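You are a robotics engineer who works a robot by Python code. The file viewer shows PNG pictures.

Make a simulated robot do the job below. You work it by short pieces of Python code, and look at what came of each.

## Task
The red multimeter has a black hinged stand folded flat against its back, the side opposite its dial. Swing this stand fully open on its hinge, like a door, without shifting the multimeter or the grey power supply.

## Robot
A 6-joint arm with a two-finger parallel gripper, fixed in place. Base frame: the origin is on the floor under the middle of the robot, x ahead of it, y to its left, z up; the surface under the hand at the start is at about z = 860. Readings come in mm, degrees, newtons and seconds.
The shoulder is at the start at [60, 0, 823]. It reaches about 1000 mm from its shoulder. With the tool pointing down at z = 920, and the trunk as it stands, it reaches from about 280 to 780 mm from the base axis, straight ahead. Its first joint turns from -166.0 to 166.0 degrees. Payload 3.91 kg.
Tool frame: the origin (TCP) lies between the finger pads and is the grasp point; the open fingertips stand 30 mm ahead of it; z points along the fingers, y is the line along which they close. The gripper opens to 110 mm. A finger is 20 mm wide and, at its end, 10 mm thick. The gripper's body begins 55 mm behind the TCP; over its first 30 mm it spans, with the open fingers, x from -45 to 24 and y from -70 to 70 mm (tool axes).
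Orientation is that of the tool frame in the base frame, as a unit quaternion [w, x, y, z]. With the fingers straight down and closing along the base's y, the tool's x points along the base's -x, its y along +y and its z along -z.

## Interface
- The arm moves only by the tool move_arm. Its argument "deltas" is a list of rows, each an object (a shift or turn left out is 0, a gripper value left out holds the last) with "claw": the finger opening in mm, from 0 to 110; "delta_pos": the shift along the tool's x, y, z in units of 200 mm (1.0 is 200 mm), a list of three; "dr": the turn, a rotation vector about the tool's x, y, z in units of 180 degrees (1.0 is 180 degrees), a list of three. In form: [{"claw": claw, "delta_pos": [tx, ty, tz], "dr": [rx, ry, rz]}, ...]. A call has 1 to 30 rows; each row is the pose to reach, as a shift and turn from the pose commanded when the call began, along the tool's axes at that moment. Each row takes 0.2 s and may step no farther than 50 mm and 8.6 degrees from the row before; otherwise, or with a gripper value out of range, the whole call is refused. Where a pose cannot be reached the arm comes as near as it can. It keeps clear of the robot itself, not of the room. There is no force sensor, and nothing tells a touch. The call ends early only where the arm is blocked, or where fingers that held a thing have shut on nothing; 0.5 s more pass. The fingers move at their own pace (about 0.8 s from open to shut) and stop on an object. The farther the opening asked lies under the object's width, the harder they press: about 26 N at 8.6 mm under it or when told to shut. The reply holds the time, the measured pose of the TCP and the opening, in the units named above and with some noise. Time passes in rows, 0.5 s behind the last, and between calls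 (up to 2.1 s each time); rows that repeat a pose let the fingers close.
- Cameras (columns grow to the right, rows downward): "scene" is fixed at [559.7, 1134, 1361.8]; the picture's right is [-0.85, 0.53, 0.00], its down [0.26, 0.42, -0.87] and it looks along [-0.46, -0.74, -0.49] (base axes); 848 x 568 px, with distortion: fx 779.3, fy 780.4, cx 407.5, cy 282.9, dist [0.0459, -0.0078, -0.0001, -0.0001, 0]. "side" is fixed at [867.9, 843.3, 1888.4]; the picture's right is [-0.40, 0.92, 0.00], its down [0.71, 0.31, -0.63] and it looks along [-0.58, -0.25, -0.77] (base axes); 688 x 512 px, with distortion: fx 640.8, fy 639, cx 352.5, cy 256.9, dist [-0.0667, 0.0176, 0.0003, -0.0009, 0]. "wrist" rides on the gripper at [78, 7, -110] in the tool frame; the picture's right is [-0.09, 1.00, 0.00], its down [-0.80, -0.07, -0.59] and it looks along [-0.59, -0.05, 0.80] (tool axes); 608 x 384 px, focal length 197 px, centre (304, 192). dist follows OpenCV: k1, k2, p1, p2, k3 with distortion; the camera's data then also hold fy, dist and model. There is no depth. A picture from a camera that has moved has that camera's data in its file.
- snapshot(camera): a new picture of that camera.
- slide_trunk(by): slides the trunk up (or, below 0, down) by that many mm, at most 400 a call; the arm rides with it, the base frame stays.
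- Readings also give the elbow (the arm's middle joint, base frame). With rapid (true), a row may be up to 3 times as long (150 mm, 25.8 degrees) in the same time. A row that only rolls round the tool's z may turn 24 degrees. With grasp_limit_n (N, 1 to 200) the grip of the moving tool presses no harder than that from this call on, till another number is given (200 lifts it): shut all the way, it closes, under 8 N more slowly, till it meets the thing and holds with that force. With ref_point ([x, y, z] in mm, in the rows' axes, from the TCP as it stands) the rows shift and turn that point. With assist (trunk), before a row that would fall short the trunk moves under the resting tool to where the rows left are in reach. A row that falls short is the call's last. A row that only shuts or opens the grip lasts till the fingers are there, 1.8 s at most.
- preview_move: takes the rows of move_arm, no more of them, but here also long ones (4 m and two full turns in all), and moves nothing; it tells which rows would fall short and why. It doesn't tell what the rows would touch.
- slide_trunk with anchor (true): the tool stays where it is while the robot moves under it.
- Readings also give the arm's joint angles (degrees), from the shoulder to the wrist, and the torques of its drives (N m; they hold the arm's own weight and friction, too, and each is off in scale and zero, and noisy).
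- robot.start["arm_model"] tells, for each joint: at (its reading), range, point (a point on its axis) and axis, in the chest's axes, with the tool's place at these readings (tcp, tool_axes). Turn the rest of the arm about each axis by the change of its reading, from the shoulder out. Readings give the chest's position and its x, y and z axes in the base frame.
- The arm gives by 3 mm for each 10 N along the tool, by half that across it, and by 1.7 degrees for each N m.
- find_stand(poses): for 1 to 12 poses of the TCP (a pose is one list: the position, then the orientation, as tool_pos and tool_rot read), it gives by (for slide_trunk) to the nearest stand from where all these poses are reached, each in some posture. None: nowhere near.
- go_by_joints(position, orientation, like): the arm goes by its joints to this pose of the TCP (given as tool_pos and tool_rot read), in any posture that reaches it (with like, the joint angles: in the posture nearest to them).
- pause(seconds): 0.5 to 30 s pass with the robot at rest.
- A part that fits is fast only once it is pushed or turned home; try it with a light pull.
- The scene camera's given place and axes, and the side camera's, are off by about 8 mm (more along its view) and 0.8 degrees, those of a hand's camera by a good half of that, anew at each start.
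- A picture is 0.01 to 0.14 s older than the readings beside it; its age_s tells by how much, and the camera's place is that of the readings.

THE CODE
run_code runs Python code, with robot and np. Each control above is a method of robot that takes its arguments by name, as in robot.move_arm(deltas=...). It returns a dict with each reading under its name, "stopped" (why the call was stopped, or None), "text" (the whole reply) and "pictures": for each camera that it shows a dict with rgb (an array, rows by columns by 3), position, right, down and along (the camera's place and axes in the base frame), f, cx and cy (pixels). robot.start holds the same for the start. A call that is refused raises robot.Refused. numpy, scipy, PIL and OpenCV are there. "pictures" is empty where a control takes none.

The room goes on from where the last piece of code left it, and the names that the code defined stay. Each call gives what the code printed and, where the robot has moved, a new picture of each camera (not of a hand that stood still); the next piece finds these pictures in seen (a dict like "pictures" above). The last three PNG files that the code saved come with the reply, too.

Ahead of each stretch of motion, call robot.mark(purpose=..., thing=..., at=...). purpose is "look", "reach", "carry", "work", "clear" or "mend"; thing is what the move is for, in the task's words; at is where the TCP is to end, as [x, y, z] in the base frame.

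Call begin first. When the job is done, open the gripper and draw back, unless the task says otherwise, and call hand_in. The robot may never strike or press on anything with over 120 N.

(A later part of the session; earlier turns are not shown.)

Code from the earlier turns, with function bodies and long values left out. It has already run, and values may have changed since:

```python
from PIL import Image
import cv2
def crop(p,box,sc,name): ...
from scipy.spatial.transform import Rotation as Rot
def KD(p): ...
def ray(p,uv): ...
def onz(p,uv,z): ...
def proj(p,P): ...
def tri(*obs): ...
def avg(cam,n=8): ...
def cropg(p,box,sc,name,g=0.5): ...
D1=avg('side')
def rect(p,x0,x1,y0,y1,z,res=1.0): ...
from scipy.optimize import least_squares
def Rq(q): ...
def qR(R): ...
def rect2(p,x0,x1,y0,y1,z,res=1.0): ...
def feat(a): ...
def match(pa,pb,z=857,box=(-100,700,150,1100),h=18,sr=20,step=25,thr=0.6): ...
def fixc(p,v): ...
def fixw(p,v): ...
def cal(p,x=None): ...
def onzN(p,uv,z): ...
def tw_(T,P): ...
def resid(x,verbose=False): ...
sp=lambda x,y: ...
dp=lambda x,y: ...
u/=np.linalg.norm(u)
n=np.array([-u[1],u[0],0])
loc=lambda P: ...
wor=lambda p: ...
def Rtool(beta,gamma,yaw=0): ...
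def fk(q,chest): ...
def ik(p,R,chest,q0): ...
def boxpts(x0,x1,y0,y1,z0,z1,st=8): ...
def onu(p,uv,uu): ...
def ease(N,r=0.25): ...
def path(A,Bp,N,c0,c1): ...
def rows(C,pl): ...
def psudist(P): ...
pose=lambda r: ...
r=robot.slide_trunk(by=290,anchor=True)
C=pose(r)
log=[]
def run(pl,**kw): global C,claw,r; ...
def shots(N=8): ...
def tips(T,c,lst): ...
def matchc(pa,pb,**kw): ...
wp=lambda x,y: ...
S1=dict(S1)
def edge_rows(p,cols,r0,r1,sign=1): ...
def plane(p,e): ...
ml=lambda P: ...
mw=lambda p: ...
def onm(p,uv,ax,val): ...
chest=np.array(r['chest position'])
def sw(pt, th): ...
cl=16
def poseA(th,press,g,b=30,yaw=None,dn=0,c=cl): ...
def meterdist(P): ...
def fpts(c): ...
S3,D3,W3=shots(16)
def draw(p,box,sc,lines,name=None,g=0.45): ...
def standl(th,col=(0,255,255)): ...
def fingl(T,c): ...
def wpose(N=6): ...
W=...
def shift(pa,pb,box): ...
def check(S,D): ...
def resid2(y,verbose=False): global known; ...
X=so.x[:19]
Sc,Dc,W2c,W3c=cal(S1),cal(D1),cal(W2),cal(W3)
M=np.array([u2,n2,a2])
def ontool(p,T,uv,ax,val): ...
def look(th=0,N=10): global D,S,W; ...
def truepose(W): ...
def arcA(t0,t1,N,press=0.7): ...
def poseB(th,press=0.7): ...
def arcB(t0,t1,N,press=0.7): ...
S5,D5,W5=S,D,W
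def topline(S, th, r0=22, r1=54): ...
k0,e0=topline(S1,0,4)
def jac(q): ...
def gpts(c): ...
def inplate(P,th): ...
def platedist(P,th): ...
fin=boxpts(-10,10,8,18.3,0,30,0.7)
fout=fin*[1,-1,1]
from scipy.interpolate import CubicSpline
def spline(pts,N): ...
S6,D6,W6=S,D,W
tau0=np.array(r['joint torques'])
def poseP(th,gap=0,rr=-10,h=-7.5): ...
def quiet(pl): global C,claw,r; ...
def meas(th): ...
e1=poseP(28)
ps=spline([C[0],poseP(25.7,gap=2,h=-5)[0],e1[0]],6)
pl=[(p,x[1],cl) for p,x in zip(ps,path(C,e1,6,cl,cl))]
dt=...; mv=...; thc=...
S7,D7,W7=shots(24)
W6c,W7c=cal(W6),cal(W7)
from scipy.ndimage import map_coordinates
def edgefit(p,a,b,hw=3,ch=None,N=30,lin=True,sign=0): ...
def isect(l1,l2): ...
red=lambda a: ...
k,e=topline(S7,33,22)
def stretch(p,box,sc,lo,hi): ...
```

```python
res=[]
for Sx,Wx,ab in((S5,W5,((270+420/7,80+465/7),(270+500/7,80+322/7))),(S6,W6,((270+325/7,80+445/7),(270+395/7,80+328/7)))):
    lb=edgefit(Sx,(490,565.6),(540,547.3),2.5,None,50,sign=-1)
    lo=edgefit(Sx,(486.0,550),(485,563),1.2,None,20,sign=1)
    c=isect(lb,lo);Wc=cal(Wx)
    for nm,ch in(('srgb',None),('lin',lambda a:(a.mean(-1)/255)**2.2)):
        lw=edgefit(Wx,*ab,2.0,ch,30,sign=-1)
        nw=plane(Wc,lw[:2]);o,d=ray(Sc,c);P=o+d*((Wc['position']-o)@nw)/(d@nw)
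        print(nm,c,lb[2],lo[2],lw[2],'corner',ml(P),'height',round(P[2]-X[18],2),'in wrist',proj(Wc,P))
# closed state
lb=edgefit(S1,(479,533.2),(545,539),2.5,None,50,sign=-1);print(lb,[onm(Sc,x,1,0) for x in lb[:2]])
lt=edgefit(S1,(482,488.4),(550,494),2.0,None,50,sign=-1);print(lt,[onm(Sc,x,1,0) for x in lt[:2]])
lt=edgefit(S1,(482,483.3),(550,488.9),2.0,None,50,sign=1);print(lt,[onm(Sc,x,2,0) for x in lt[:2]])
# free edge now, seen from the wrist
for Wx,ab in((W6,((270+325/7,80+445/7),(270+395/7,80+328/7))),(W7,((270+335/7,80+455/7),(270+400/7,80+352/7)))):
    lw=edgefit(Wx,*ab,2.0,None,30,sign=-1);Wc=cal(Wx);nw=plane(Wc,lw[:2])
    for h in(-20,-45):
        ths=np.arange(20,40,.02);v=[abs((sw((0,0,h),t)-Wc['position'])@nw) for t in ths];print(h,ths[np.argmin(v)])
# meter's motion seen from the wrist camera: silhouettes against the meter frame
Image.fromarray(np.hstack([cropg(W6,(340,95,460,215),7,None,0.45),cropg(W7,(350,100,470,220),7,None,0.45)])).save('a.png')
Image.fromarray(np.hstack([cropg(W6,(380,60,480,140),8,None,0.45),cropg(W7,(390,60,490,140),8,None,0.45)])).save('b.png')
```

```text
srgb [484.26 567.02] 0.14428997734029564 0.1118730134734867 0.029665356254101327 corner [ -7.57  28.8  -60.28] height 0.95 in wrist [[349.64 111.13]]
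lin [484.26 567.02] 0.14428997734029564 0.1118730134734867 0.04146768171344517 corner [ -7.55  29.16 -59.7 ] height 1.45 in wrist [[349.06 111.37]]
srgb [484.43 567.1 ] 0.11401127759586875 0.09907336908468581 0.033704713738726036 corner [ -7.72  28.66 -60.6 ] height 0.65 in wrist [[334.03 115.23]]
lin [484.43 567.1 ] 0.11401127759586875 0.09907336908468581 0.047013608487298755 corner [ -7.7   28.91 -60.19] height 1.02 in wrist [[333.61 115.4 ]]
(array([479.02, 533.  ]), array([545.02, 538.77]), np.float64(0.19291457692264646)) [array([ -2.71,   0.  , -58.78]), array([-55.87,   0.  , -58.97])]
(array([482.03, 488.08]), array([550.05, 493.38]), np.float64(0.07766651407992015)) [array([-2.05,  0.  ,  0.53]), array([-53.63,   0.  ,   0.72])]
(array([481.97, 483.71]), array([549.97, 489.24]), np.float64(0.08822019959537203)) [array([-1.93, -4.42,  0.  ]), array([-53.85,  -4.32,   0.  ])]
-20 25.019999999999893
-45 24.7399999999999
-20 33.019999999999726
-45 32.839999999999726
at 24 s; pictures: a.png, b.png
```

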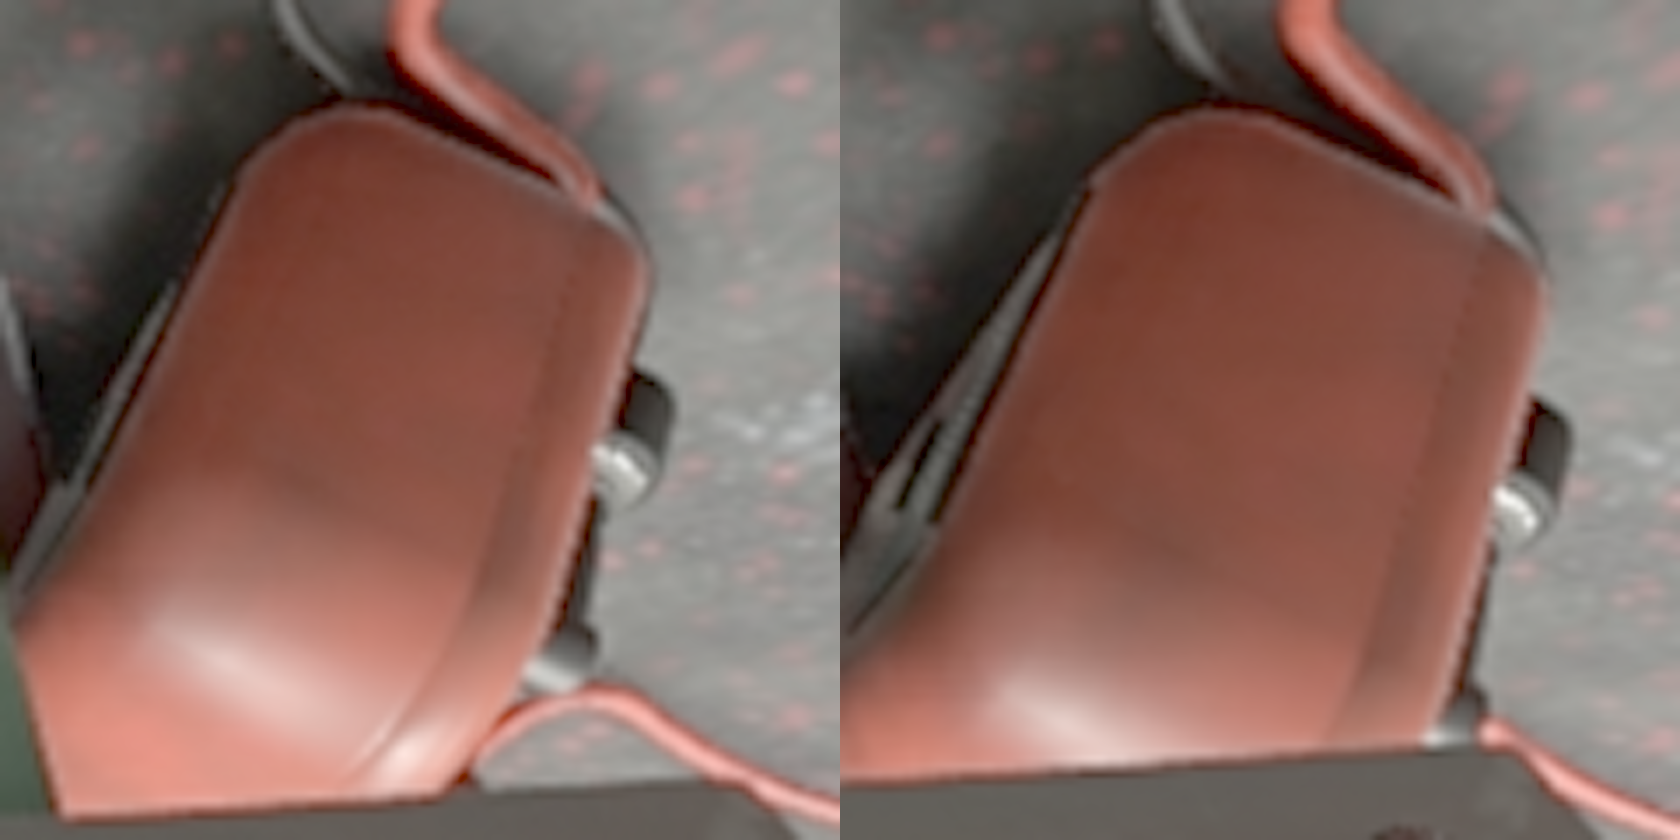

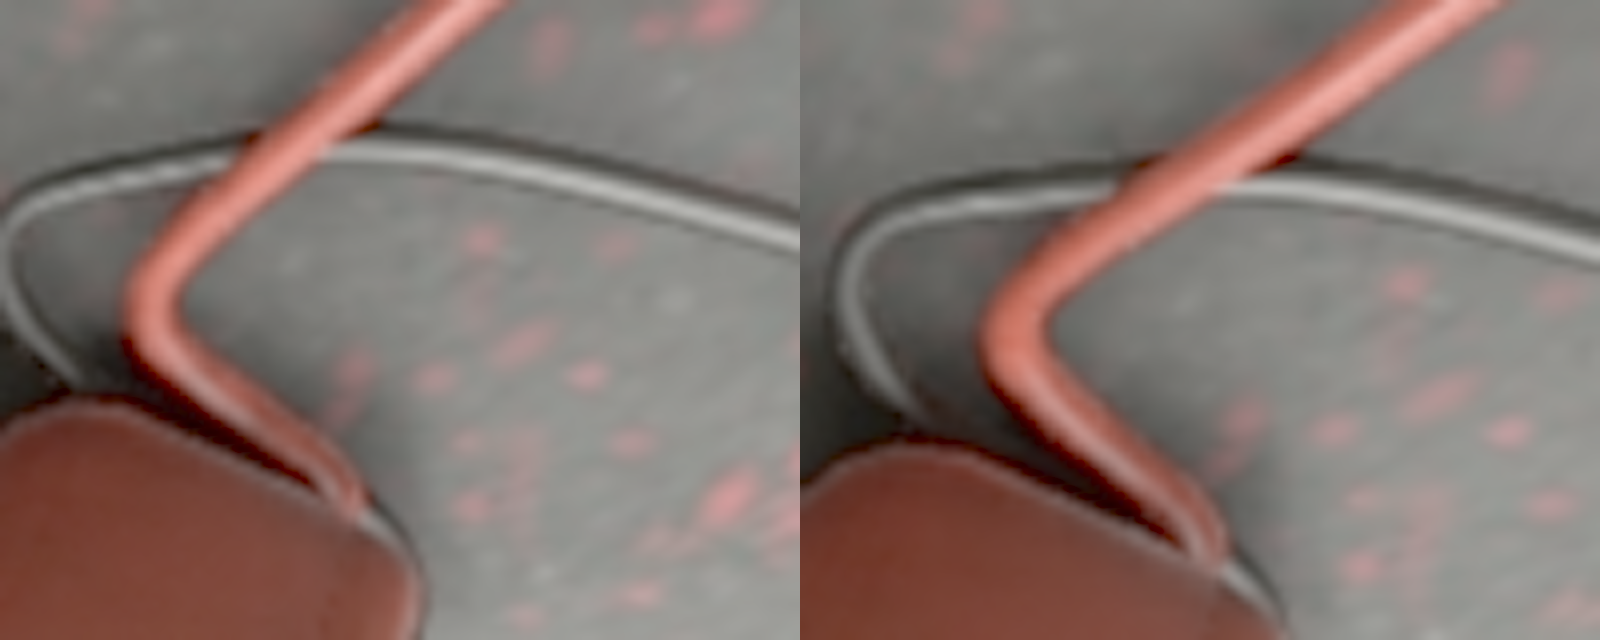

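```python
nn=sw((0,1,0),31)-sw((0,0,0),31)
for Cc,rr in log:
    T=pose(rr);pf,Rf,_=fk(rr['joint angles'],np.array(rr['chest position']))
    v=np.array([-10,8,30.])
    print(rr['clock'],'read-cmd',M@(T[0]-Cc[0]),'n',round(nn@(T[0]+T[1]@v-Cc[0]-Cc[1]@v),2),'fk n',round(nn@(pf+Rf@v-Cc[0]-Cc[1]@v),2),rr['opening'],rr['joint torques'],rr['elbow'])
# rigid motion of the meter between 'before' and 'now' from silhouettes and features
def sil(p,pts,hw=3):
    out=[]
    for a,b in zip(pts[:-1],pts[1:]):
        l=edgefit(p,a,b,hw,lambda a:(a[...,0]-a[...,1])/(a.sum(-1)+40),12);out.append((l[0]+l[1])/2)
    return out
for nm,Wx,Wc,o,ls in(('before',W6,W6c,(340,95),[((215,240),(120,450)),((440,130),(560,188)),((642,310),(632,355)),((590,500),(562,600))]),('now',W7,W7c,(350,100),[((1075-840,235),(975-840,450)),((1310-840,132),(1440-840,195)),((1543-840,330),(1532-840,380)),((1490-840,540),(1465-840,640))])):
    for (a,b),(ax,val) in zip(ls,[(0,8),(0,15),(0,18),(0,18)]):
        l=edgefit(Wx,np.array(a)/7+o,np.array(b)/7+o,3,red,20);print(nm,[onm(Wc,x,ax,val) for x in l[:2]],round(l[2],2))
```

```text
10.8 read-cmd [ 0.61  0.78 -0.41] n 0.47 fk n -0.03 42.1 [-0.65, -33.19, -0.05, -8.3, -0.72, -0.44, 0.04] [156.7, 373.3, 1303.4]
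13.4 read-cmd [ 1.17 -1.55 -0.06] n -1.87 fk n -1.39 16.3 [-0.48, -33.52, 0.0, -8.54, -0.3, -0.18, 0.0] [189.3, 382.8, 1265.5]
14.9 read-cmd [ 1.99 -1.99  0.49] n -2.68 fk n -2.27 16.3 [-2.87, -32.02, 0.17, -8.38, -0.17, -0.25, 0.1] [190.5, 385.4, 1256.3]
16.4 read-cmd [ 2.39 -0.92  1.64] n -2.01 fk n -1.71 16.1 [-3.08, -31.88, -0.05, -8.02, -0.01, -0.15, 0.1] [189.6, 387.2, 1252.8]
18.4 read-cmd [-0.08 -1.68  0.54] n -1.29 fk n -1.35 16.0 [-3.95, -32.49, -0.13, -7.66, 0.14, -0.04, 0.06] [182.6, 388.4, 1256.7]
19.8 read-cmd [ 0.64 -0.85 -0.03] n -0.92 fk n -0.27 15.9 [-1.16, -33.29, -0.01, -8.41, -0.41, -0.35, -0.03] [181.8, 382.0, 1275.9]
21.3 read-cmd [ 0.81 -1.41 -0.61] n -1.55 fk n -1.43 15.9 [-0.61, -33.07, 0.07, -8.54, -0.48, -0.21, 0.07] [182.2, 385.0, 1264.5]
22.1 read-cmd [ 0.27 -0.97 -0.86] n -1.12 fk n -1.05 15.9 [-1.31, -33.3, -0.19, -8.74, -0.52, -0.19, 0.06] [182.0, 387.7, 1260.6]
22.8 read-cmd [ 1.44 -1.48  0.02] n -2.19 fk n -1.41 16.0 [-1.41, -33.37, -0.19, -8.84, -0.33, -0.4, 0.04] [182.8, 386.0, 1258.1]
23.5 read-cmd [ 1.42 -1.95  0.29] n -2.66 fk n -1.72 16.3 [-1.77, -33.29, -0.07, -9.26, -0.33, -0.72, 0.1] [181.8, 389.5, 1257.9]
before [array([  8.  ,  -6.77, -45.79]), array([  8. ,  -6.6, -12.8])] 0.05
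before [array([ 15.  , -25.04, -71.06]), array([ 15.  , -39.85, -68.21])] 0.09
before [array([ 18.  , -50.62, -49.78]), array([ 18.  , -50.74, -43.13])] 0.01
before [array([ 18.  , -50.64, -22.82]), array([ 18.  , -50.56, -10.08])] 0.02
now [array([  8.  ,  -5.  , -48.01]), array([  8.  ,  -4.56, -17.24])] 0.08
now [array([ 15.  , -22.  , -66.55]), array([ 15.  , -36.79, -68.16])] 0.42
now [array([ 18.  , -48.58, -51.03]), array([ 18.  , -48.51, -44.45])] 0.01
now [array([ 18.  , -48.62, -24.77]), array([ 18.  , -48.7 , -13.56])] 0.04
at 24 s; pictures: none, as the robot has not moved
```

```python
def topyaw(Sx):
    # meter yaw from the shift of its top outline along its length
    xs=[];ys=[]
    g0=S6['rgbf'][...,0];g1=Sx['rgbf'][...,0]
    for c in list(range(481,492))+list(range(507,551)):
        y=int(431+(c-478)*0.1)
        f=lambda g:(lambda v:(lambda w:(w*np.arange(len(w))).sum()/w.sum())(np.clip(np.diff(v)-0.15*np.diff(v).max(),0,None)))(g[y-4:y+9,c])
        xs.append(c);ys.append(f(g1)-f(g0))
    k=np.polyfit(xs,ys,1);ang=[]
    for on in(0,1):
        P=ml([onz(Sc,(c,431+(c-478)*0.1+on*np.polyval(k,c)),X[18]+86) for c in(481,550)]);ang.append(np.degrees(np.arctan2(*(P[0]-P[1])[[1,0]])))
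    return round(ang[1]-ang[0],2),np.polyval(k,[481,550])
def meas2(th):
    global Sx
    Sx=avg('scene',12);k,e=topline(Sx,th,24);a=np.degrees(np.arctan(k[0]));y=topyaw(Sx)
    print('stand',round(a,2),round(e,2),'hinge',round((k[1]-k0[1])/(k0[0]-k[0]),1),'meter yaw',y,'rel',round(a-y[0],2),'plug',shift(S6,Sx,(491,422,510,436,'r')),'cover',shift(S6,Sx,(493,485,508,500,'r')),'psu',shift(S6,Sx,(574,300,600,332,'g')),'dtau',np.array(r['joint torques'])-tau0)
    return a,y[0]
meas2(33.5)
hh=lambda th:-7.5+0.35*(th-35.5)
quiet([poseP(t,h=hh(t))+(cl,) for t in(36,36.5,37)]);thc=37
meas2(35);look(35);truepose(W);
```

```text
stand 32.52 0.1 hinge -70.5 meter yaw (np.float64(0.78), array([1.37, 0.77])) rel 31.74 plug [-0.41  1.2   1.  ] cover [0.49 0.96 0.99] psu [ 0.1  -0.01  1.  ] dtau [-0.61  0.   -0.06 -0.85  0.08 -0.37  0.13]
stand 33.39 0.1 hinge -72.0 meter yaw (np.float64(1.54), array([2.96, 1.77])) rel 31.85 plug [-1.09  2.76  1.  ] cover [0.75 2.31 0.99] psu [0.17 0.02 1.  ] dtau [-0.09 -0.51 -0.14 -0.71  0.15 -0.37  0.03]
plug [-1.1   2.96  1.  ] meter top [-0.93  2.36  0.98] psu L [0.28 0.01 1.  ] psu R [0.3  0.06 1.  ] psu side [ 0.1  -0.05  1.  ] psu rear [-0.01 -0.04  1.  ]
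seen pose - commanded: tool axes [ 0.3   0.31 -0.14] meter axes [ 0.37 -0.21 -0.17] rot [-0.16  0.1   0.14] 45
at 24 s; pictures: scene, wrist, side, a.png, b.png, c.png
```

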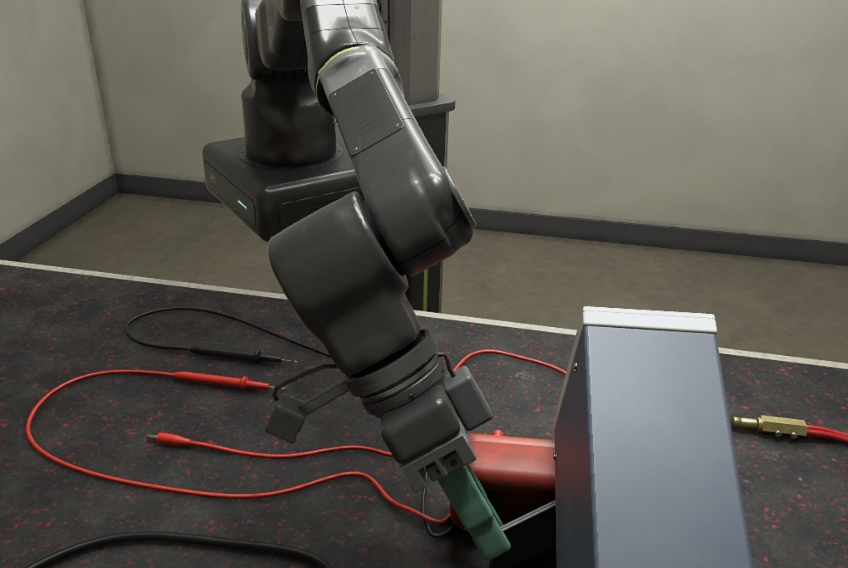

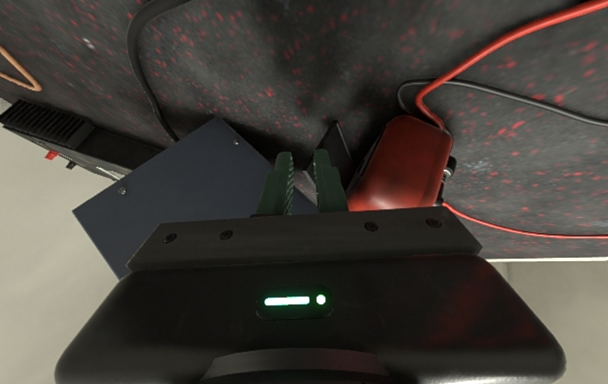

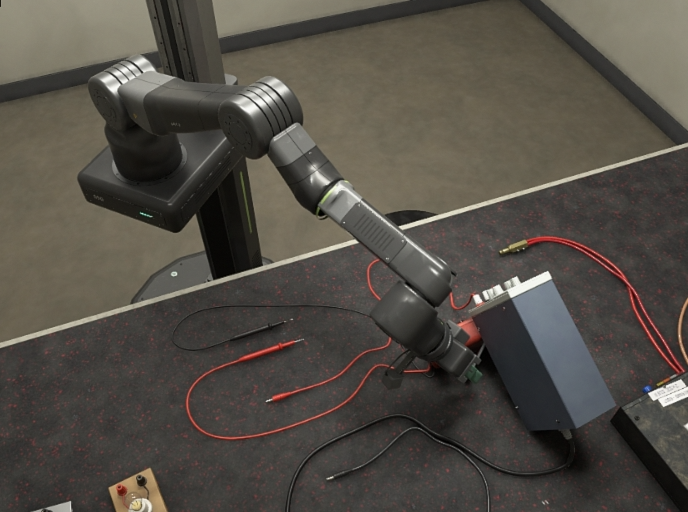

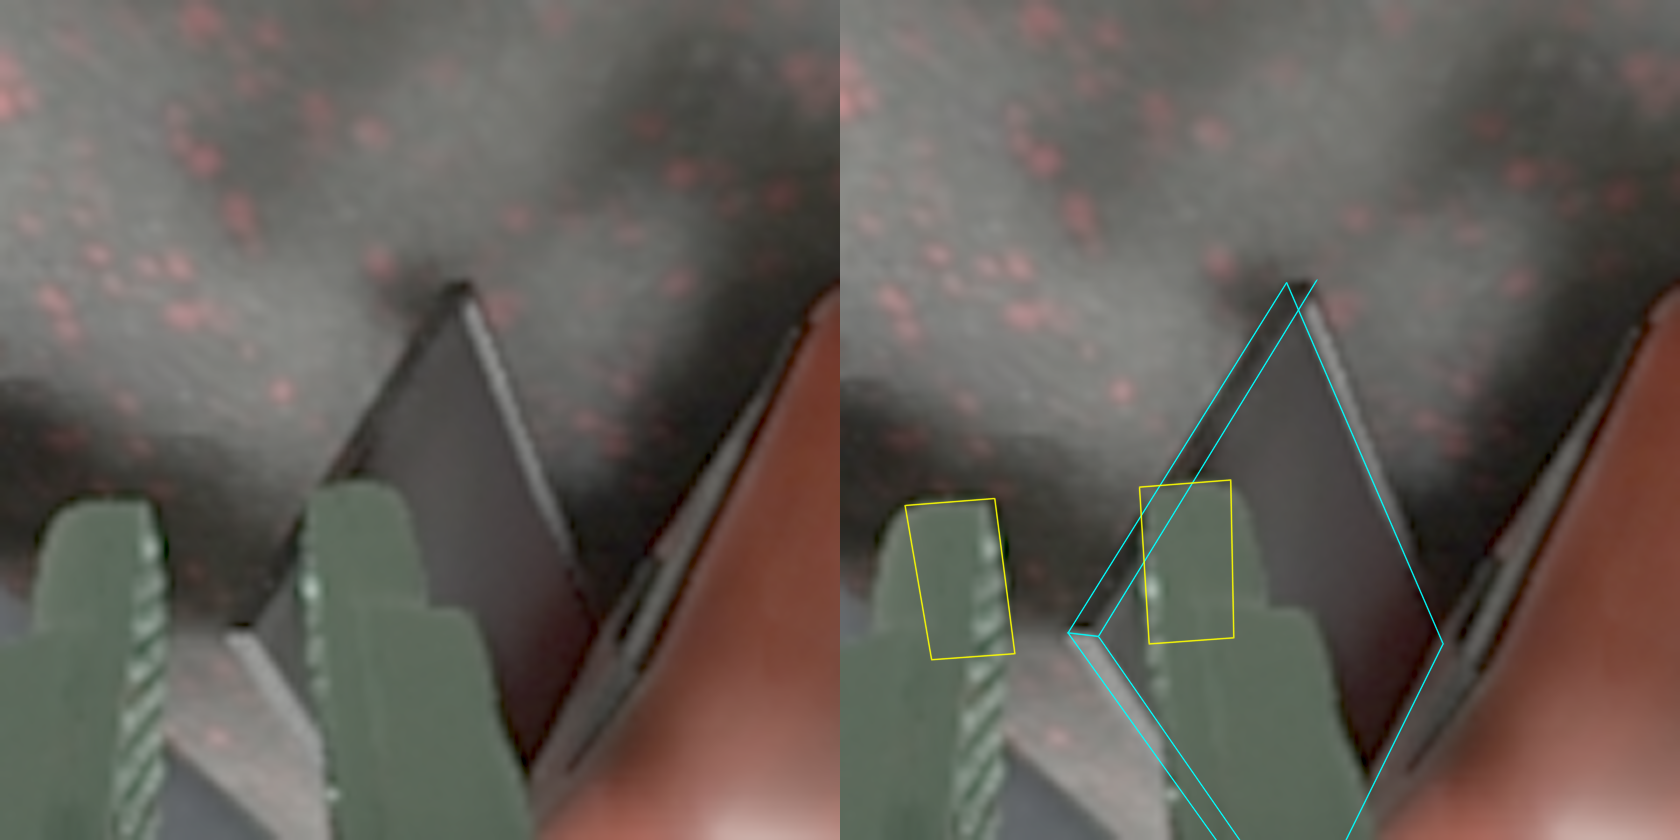

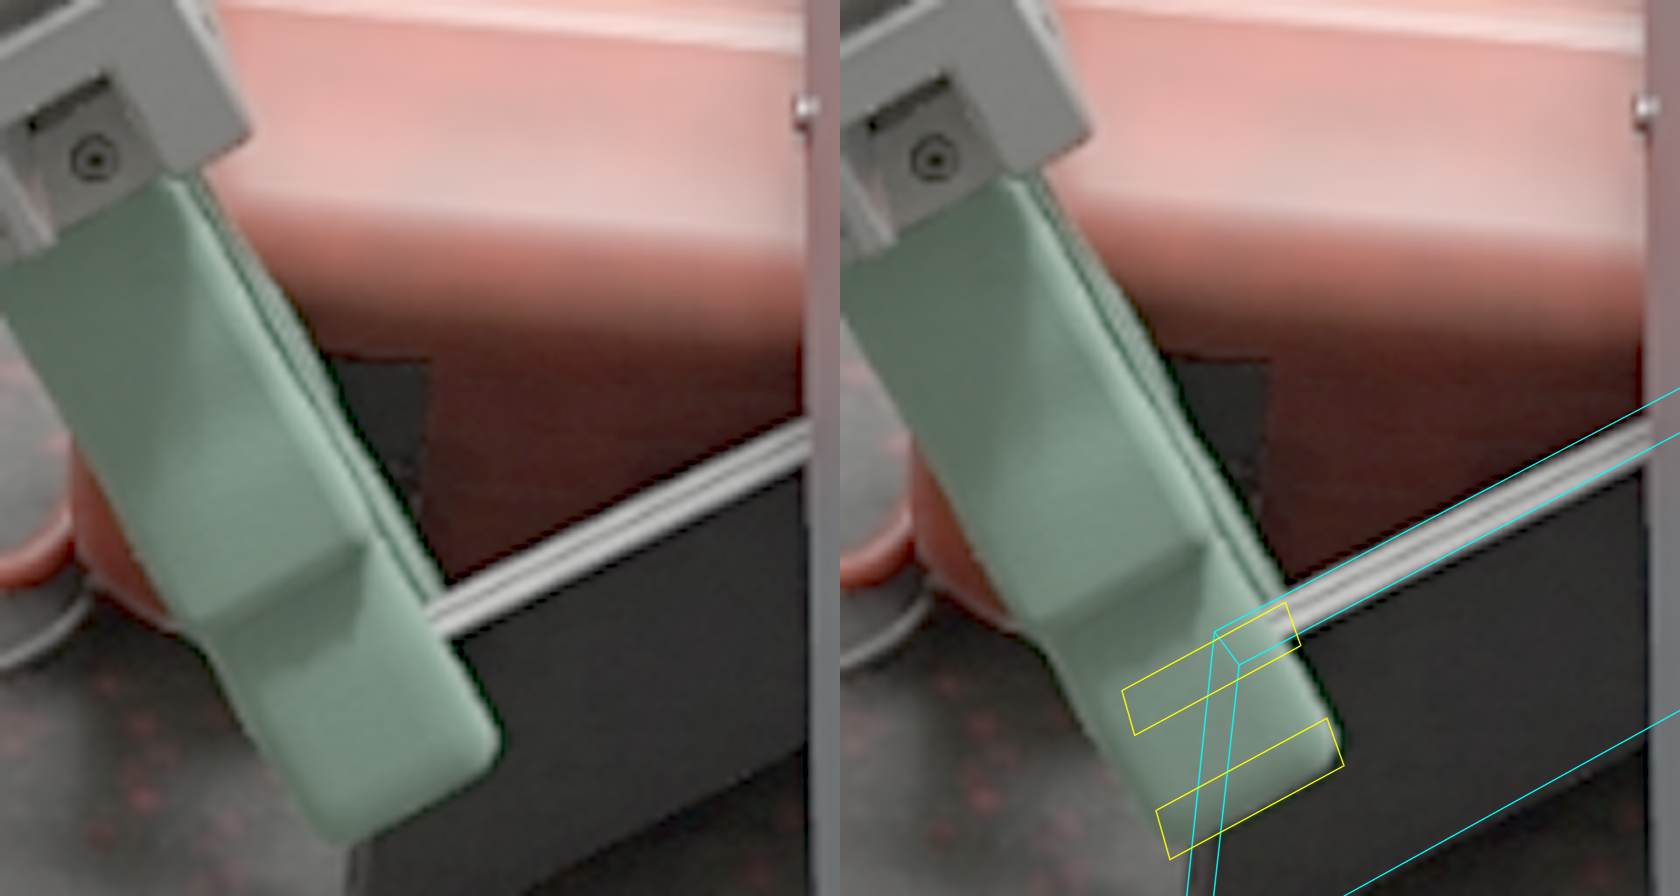

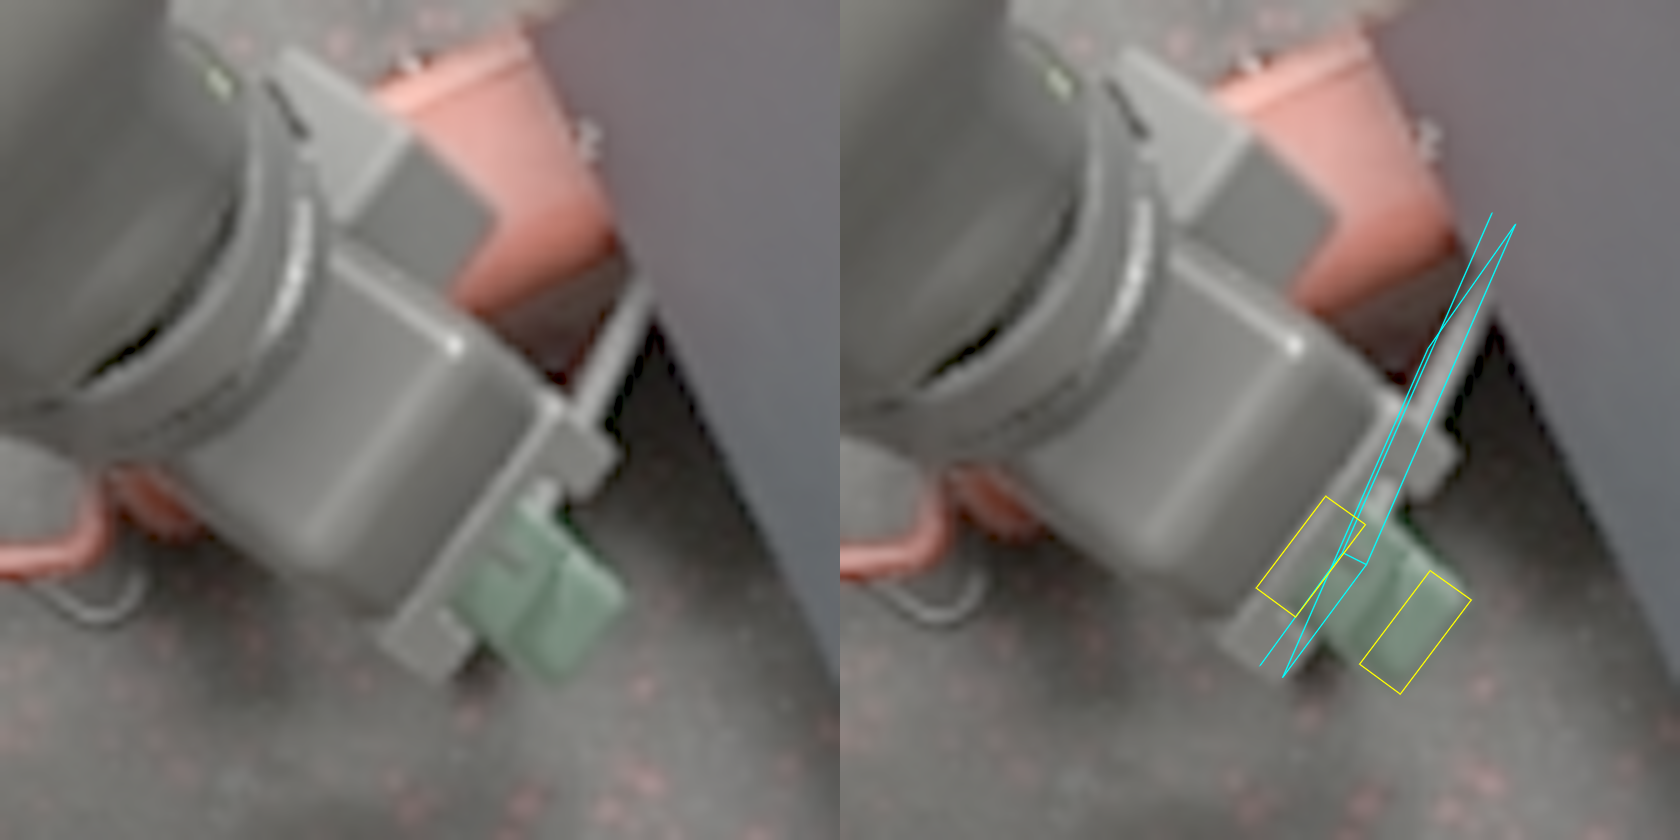

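```python
S8,D8,W8=S,D,W;W8['T']=truepose(W8);W8c=cal(W8)
def rimn(Wc,Wx,dn):
    out=[]
    for (a,b) in(((18,-50.6+dn,-49),(18,-50.6+dn,-44)),((18,-50.6+dn,-23),(18,-50.6+dn,-13)),((8,-6.7+dn*.93,-46),(8,-6.7+dn*.93,-15))):
        l=edgefit(Wx,*proj(Wc,[mw(a),mw(b)]),3,red,20);out.append(np.mean([onm(Wc,x,0,a[0])[1] for x in l[:2]]))
    return np.array(out)-[-50.68,-50.6,-6.7]
print('near end shift',rimn(W8c,W8,4.3),rimn(W7c,W7,2),rimn(W6c,W6,0),rimn(cal(W3),W3,0))
print('meter end',[onm(Sc,(450.3,505),1,v) for v in(-15,-25)])
piv=mw((-125,-30,-30))
def yawed(P,d): return piv+Rot.from_rotvec([0,0,np.radians(d)]).apply(np.array(P)-piv)
def meterdist(P,d=0):
    L=ml(yawed(P,-d));Rr=12;lo=np.array([-160,-52,-72])+Rr;hi=np.array([22,-6.0,14])-Rr
    v=np.linalg.norm(np.maximum(0,np.maximum(lo-L,L-hi)),axis=1)-Rr;return v.min(),L[v.argmin()]
Rm=Rtool(38,7,17)
def poseM(d,gap=0):
    p=yawed(mw((7,-6,-40)),d)-Rm@np.array([-10,18.3,30])
    for i in range(3): p=p+n*(gap-meterdist(p+fin@Rm.T,d)[0])
    return p,Rm
q=r['joint angles']
for d in(1.8,0):
    p,R=poseM(d);G=p+gpts(cl)@R.T
    print(ik(p,R,chest,q),meterdist(p+fin@R.T,d),meterdist(G,d),'lowest',G[:,2].min()-X[18],psudist(G))
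e=poseM(1.8,gap=2);print(M@(e[0]-C[0]))
ps=spline([C[0],C[0]+np.array([9,-3,0.])@M,C[0]+np.array([24,-7,-12.])@M,e[0]],9)
pl=[(p,x[1],cl) for p,x in zip(ps,path(C,e,9,cl,cl))]
for p,R,c in pl:
    G=p+gpts(cl)@R.T
    print(round(platedist(yawed(p+fin@R.T,-1.8),31.6),1),round(platedist(yawed(p+fout@R.T,-1.8),31.6),1),round(platedist(yawed(G,-1.8),31.6),1),round(meterdist(G,1.8)[0],1),round(G[:,2].min()-X[18],1))
print(robot.preview_move(deltas=rows(C,pl))['text'])
print('red lead bend',tri((W6c,(380+155/8,60+305/8)),(Dc,(410+19,300+68))),'black',tri((W6c,(380+8/8,60+250/8)),(Dc,(410+21,300+75.5))))
print(ml(tri((W6c,(380+155/8,60+305/8)),(Dc,(410+19,300+68)))[0]),ml(tri((W6c,(380+8/8,60+250/8)),(Dc,(410+21,300+75.5)))[0]))
```

```text
seen pose - commanded: tool axes [ 0.3   0.31 -0.14] meter axes [ 0.37 -0.21 -0.17] rot [-0.16  0.1   0.14] 45
near end shift [4.06 4.01 4.01] [2.14 1.92 1.93] [-0.   -0.01  0.01] [-0.25 -0.05  0.39]
meter end [array([ 21.84, -15.  , -45.5 ]), array([ 21.99, -25.  , -59.69])]
(array([ -68.33,   78.8 ,    0.  ,   25.19,   38.88,   63.87, -100.12]), np.float64(3.981730458269256e-13)) (np.float64(-0.0011825319995182326), array([ 14.46,  -6.86, -30.47])) (np.float64(-0.16068266789366703), array([ 14.4 ,  -7.01, -30.66])) lowest 15.75161691301264 60.84985994478299
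(array([ -68.36,   78.09,    0.  ,   26.76,   39.15,   63.19, -100.71]), np.float64(1.3074662542387932e-13)) (np.float64(-0.001351658044875137), array([ 14.43,  -6.85, -30.47])) (np.float64(-0.16053508956395568), array([ 14.37,  -7.  , -30.65])) lowest 15.75161691301264 62.290997094688336
[ 27.45 -15.19 -29.9 ]
0.0 5.8 0.0 8.5 40.4
3.8 3.7 3.8 6.9 41.1
9.4 3.2 3.2 4.5 40.1
14.2 7.0 7.0 3.0 36.5
18.7 10.7 10.7 3.8 31.5
22.5 12.5 12.5 4.0 26.1
25.8 12.6 12.7 3.4 20.6
28.0 12.2 12.2 2.7 17.0
28.8 12.1 12.1 1.9 15.8
every row is in reach
red lead bend (array([265.  , 735.87, 859.93]), [0.4, 0.4]) black (array([281.33, 744.85, 866.9 ]), [1.1, 1.1])
[ 25.17 -15.75 -69.46] [ 32.5   -0.21 -59.4 ]
at 24 s; pictures: scene, wrist, side
```

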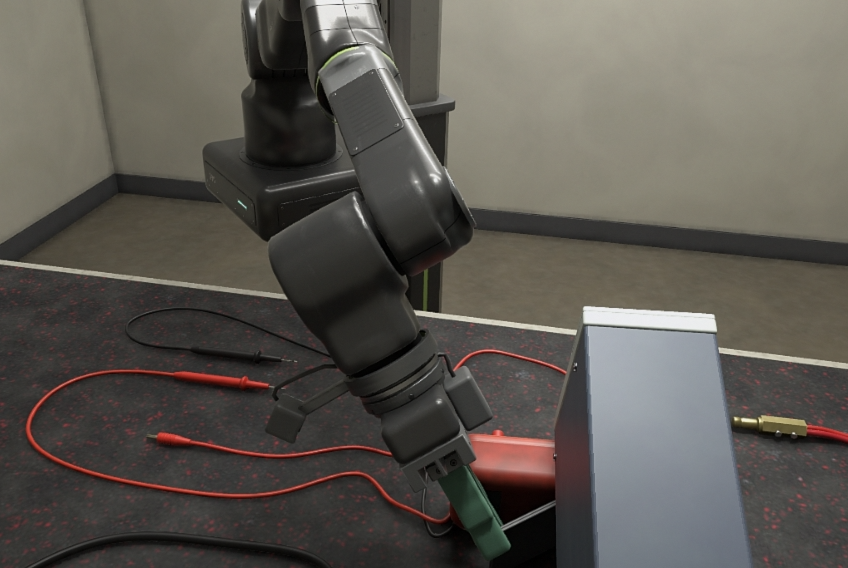

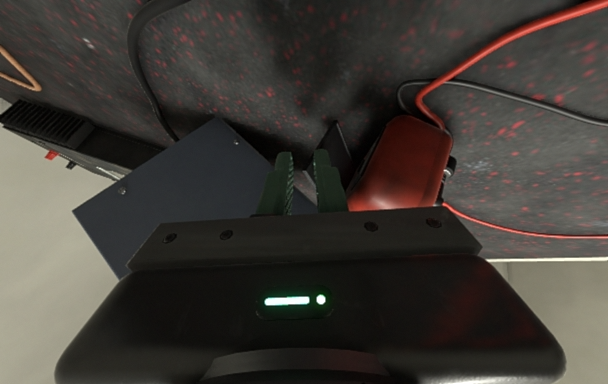

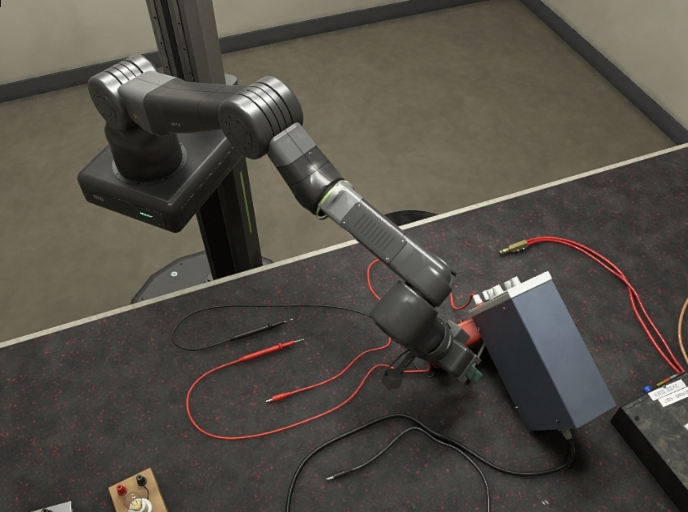

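```python
e=poseM(1.7,gap=2)
ps=spline([C[0],C[0]+np.array([10,-0.5,0.])@M,C[0]+np.array([27,-3,-12.])@M,e[0]],9)
pl=[(p,x[1],cl) for p,x in zip(ps,path(C,e,9,cl,cl))]
cl_=[(round(platedist(yawed(p+fin@R.T,-1.8),31.6),1),round(platedist(yawed(p+fout@R.T,-1.8),31.6),1),round(meterdist(p+gpts(cl)@R.T,1.7)[0],1)) for p,R,c in pl]
print(np.array(cl_).T)
assert min(c[1] for c in cl_)>3.5 and min(c[2] for c in cl_)>1.5
robot.mark(purpose='mend',thing="the red multimeter, turned slightly by the push at the stand's stop",at=[float(v) for v in poseM(0)[0]])
run(pl);meas2(35);look(35);W['T']=truepose(W);print(rimn(cal(W),W,4));S9,D9,W9=S,D,W;tau9=np.array(r['joint torques'])
```

```text
[[ 0.   2.7  7.6 13.5 18.7 22.4 25.6 28.1 29. ]
 [ 6.2  5.1  6.5 11.4 14.6 15.5 14.2 12.6 12.2]
 [ 9.1  8.8  7.8  8.   9.   8.1  5.4  3.2  1.9]]
clock: 26.4
tool_pos: [293.5, 764.3, 907.8]
tool_rot: [-0.182, 0.922, -0.206, -0.274]
opening: 16.1
joint angles: [-68.3, 78.9, 0.0, 24.7, 39.0, 64.1, -100.2]
joint torques: [-1.02, -34.19, 0.01, -8.26, -0.22, -0.03, 0.02]
elbow: [214.1, 382.1, 1245.7]
joints allow a turn about the tool's z of: [270.0, -70.0]
trunk travel left (down, up): [-528.0, 12.0]
chest position: [0.5, 3.6, 1111.8]
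chest axes: [[1.0, 0.0, -0.0005], [0.0, 1.0, -0.0027], [0.0005, 0.0027, 1.0]]
err local [ 0.27 -0.94 -1.02] [0.08 0.04 0.2 ]
stand 33.39 0.09 hinge -72.0 meter yaw (np.float64(1.6), array([2.98, 1.76])) rel 31.79 plug [-1.08  2.72  1.  ] cover [0.75 2.88 1.  ] psu [0.18 0.02 1.  ] dtau [ 0.14 -0.9   0.02  0.15  0.19  0.32  0.05]
plug [-1.12  2.89  1.  ] meter top [-0.91  2.36  0.98] psu L [0.28 0.02 1.  ] psu R [0.31 0.06 1.  ] psu side [ 0.09 -0.05  1.  ] psu rear [-0.01 -0.01  1.  ]
seen pose - commanded: tool axes [ 0.45 -0.65  0.65] meter axes [-0.14  0.9  -0.46] rot [ 0.01 -0.07  0.23] 57
[3.82 4.81 4.33]
at 26 s; pictures: scene, wrist, side, a.png, b.png, c.png
```

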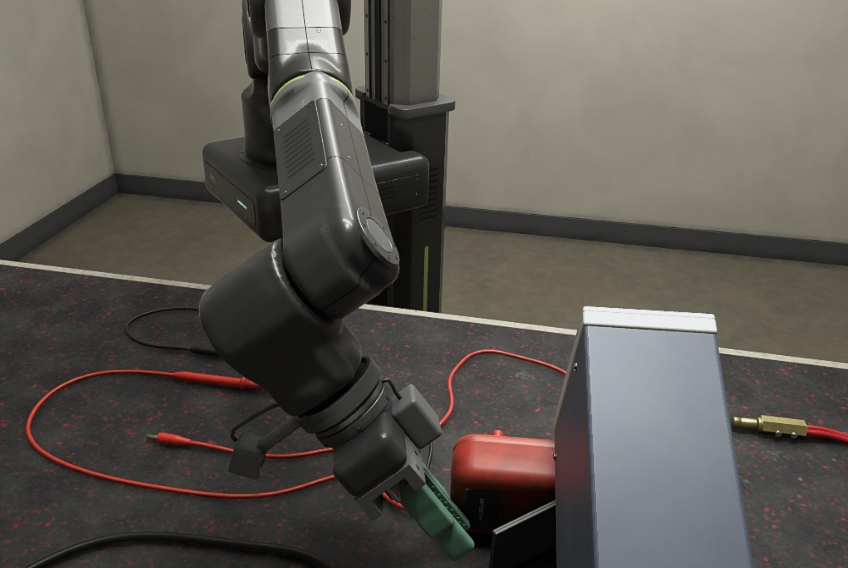

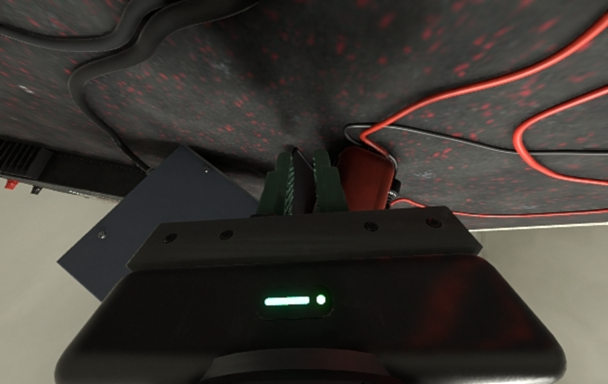

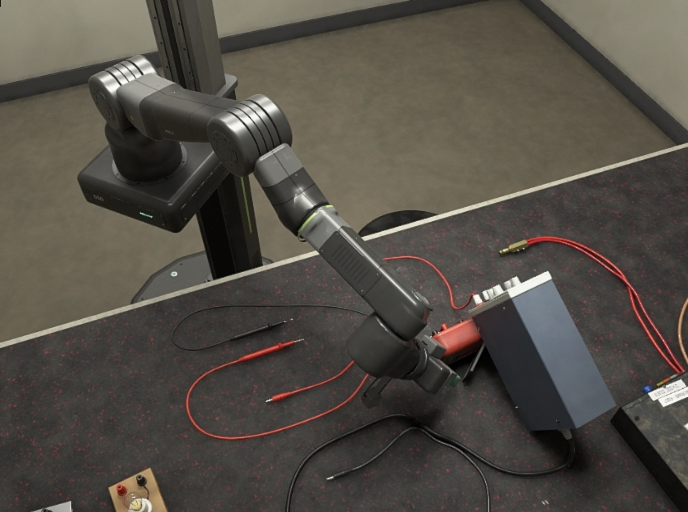

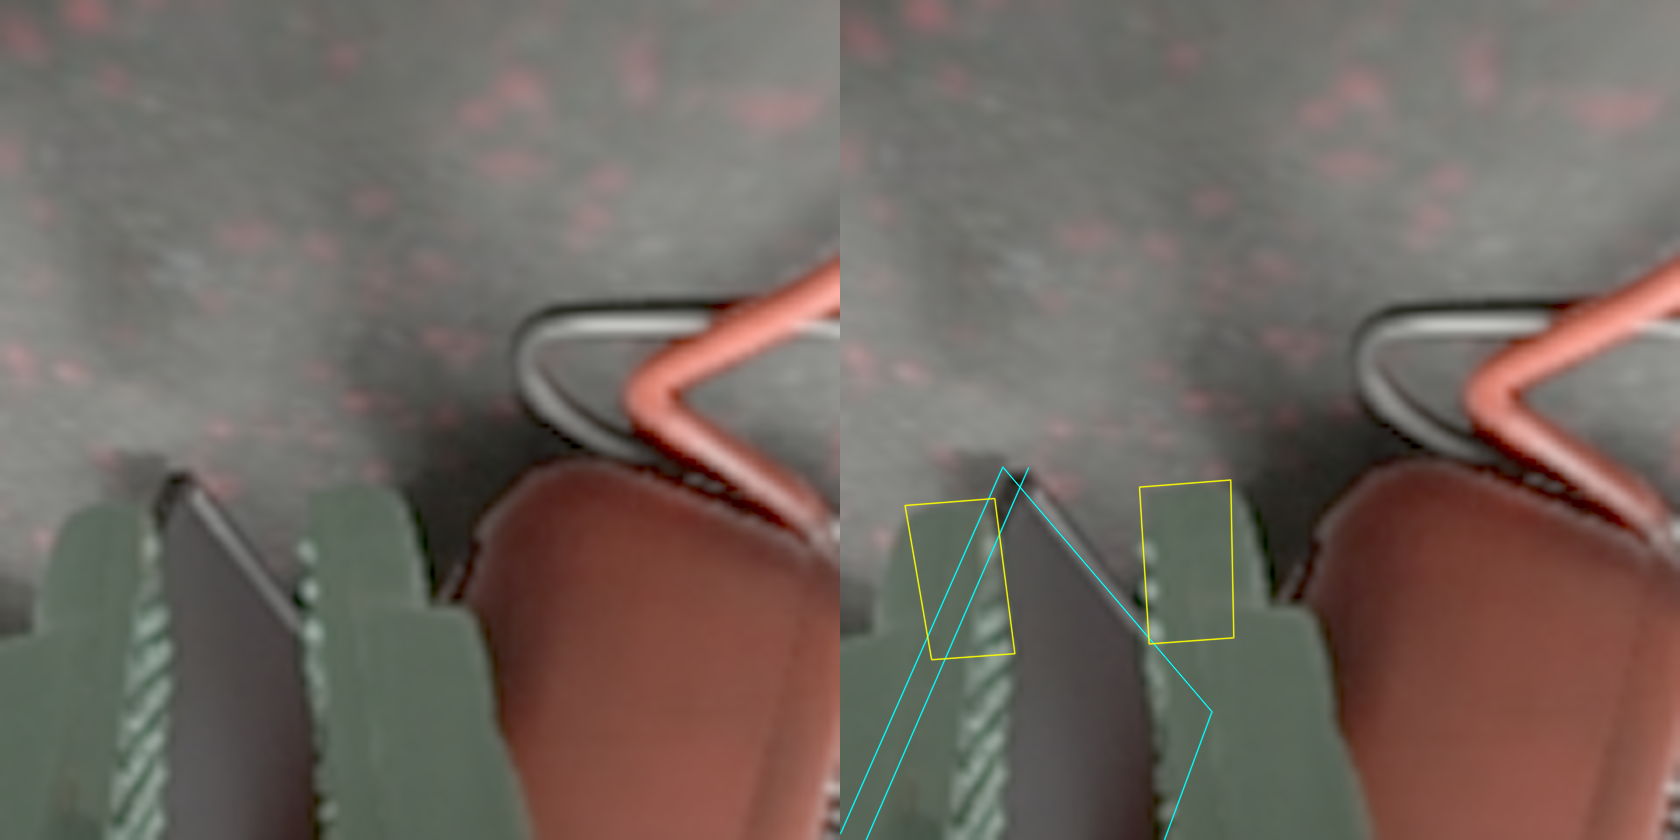

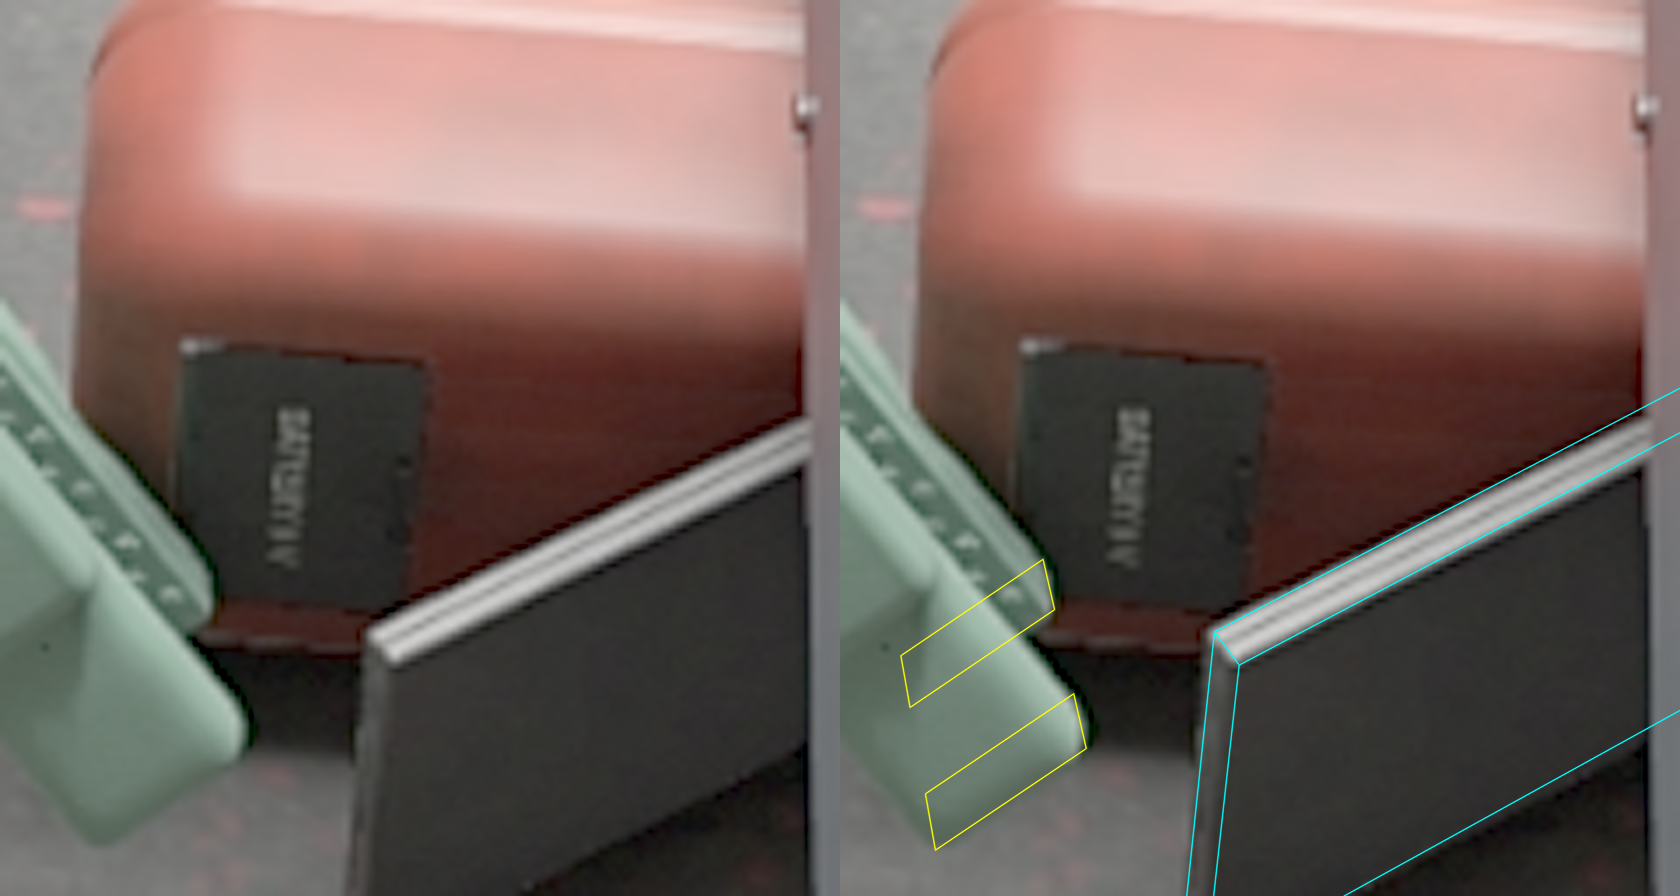

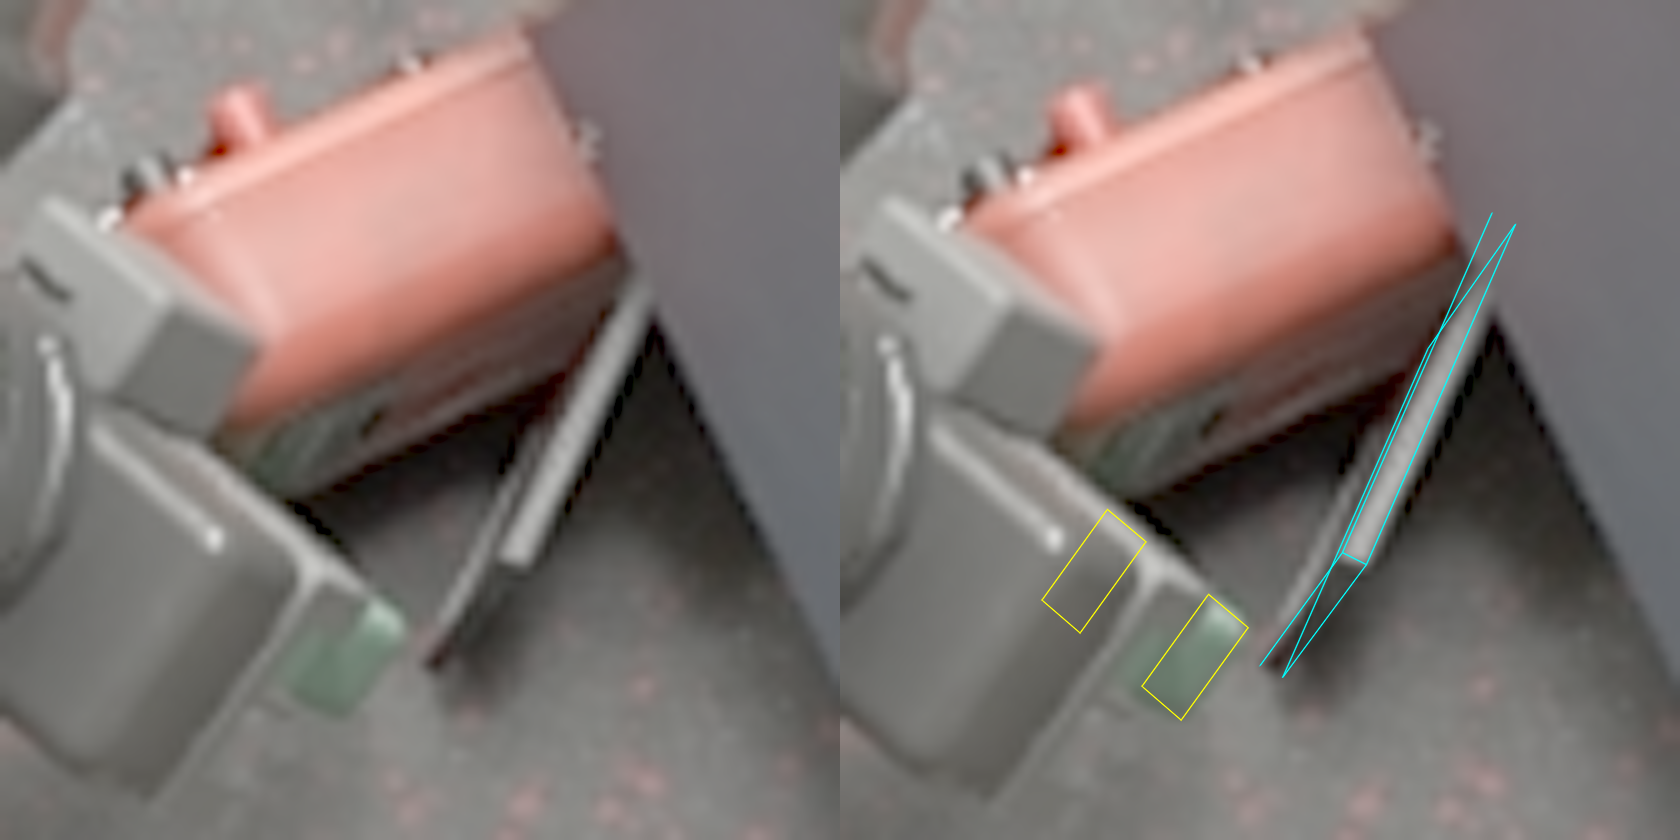

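```python
dirb=-(n*np.cos(np.radians(8))-u*np.sin(np.radians(8)))
quiet(path(C,(C[0]+5.0*dirb,C[1]),5,cl,cl))
meas2(34);print(np.array(r['joint torques'])-tau9);look(34);W['T']=truepose(W);print(rimn(cal(W),W,2))
```

```text
stand 33.14 0.09 hinge -71.5 meter yaw (np.float64(1.34), array([2.48, 1.45])) rel 31.8 plug [-0.89  2.26  1.  ] cover [0.72 2.42 0.99] psu [0.13 0.02 1.  ] dtau [-0.01  0.06  0.03  1.46  0.31  0.77 -0.02]
[-0.15  0.96  0.01  1.31  0.12  0.45 -0.07]
plug [-0.93  2.44  1.  ] meter top [-0.76  1.99  0.98] psu L [ 0.22 -0.    1.  ] psu R [0.25 0.05 1.  ] psu side [ 0.09 -0.03  1.  ] psu rear [-0.02 -0.04  1.  ]
seen pose - commanded: tool axes [ 0.03 -1.03  0.78] meter axes [-0.6   1.13 -0.19] rot [ 0.13 -0.07  0.15] 56
[3.2  3.26 1.44]
at 28 s; pictures: scene, wrist, side, a.png, b.png, c.png
```

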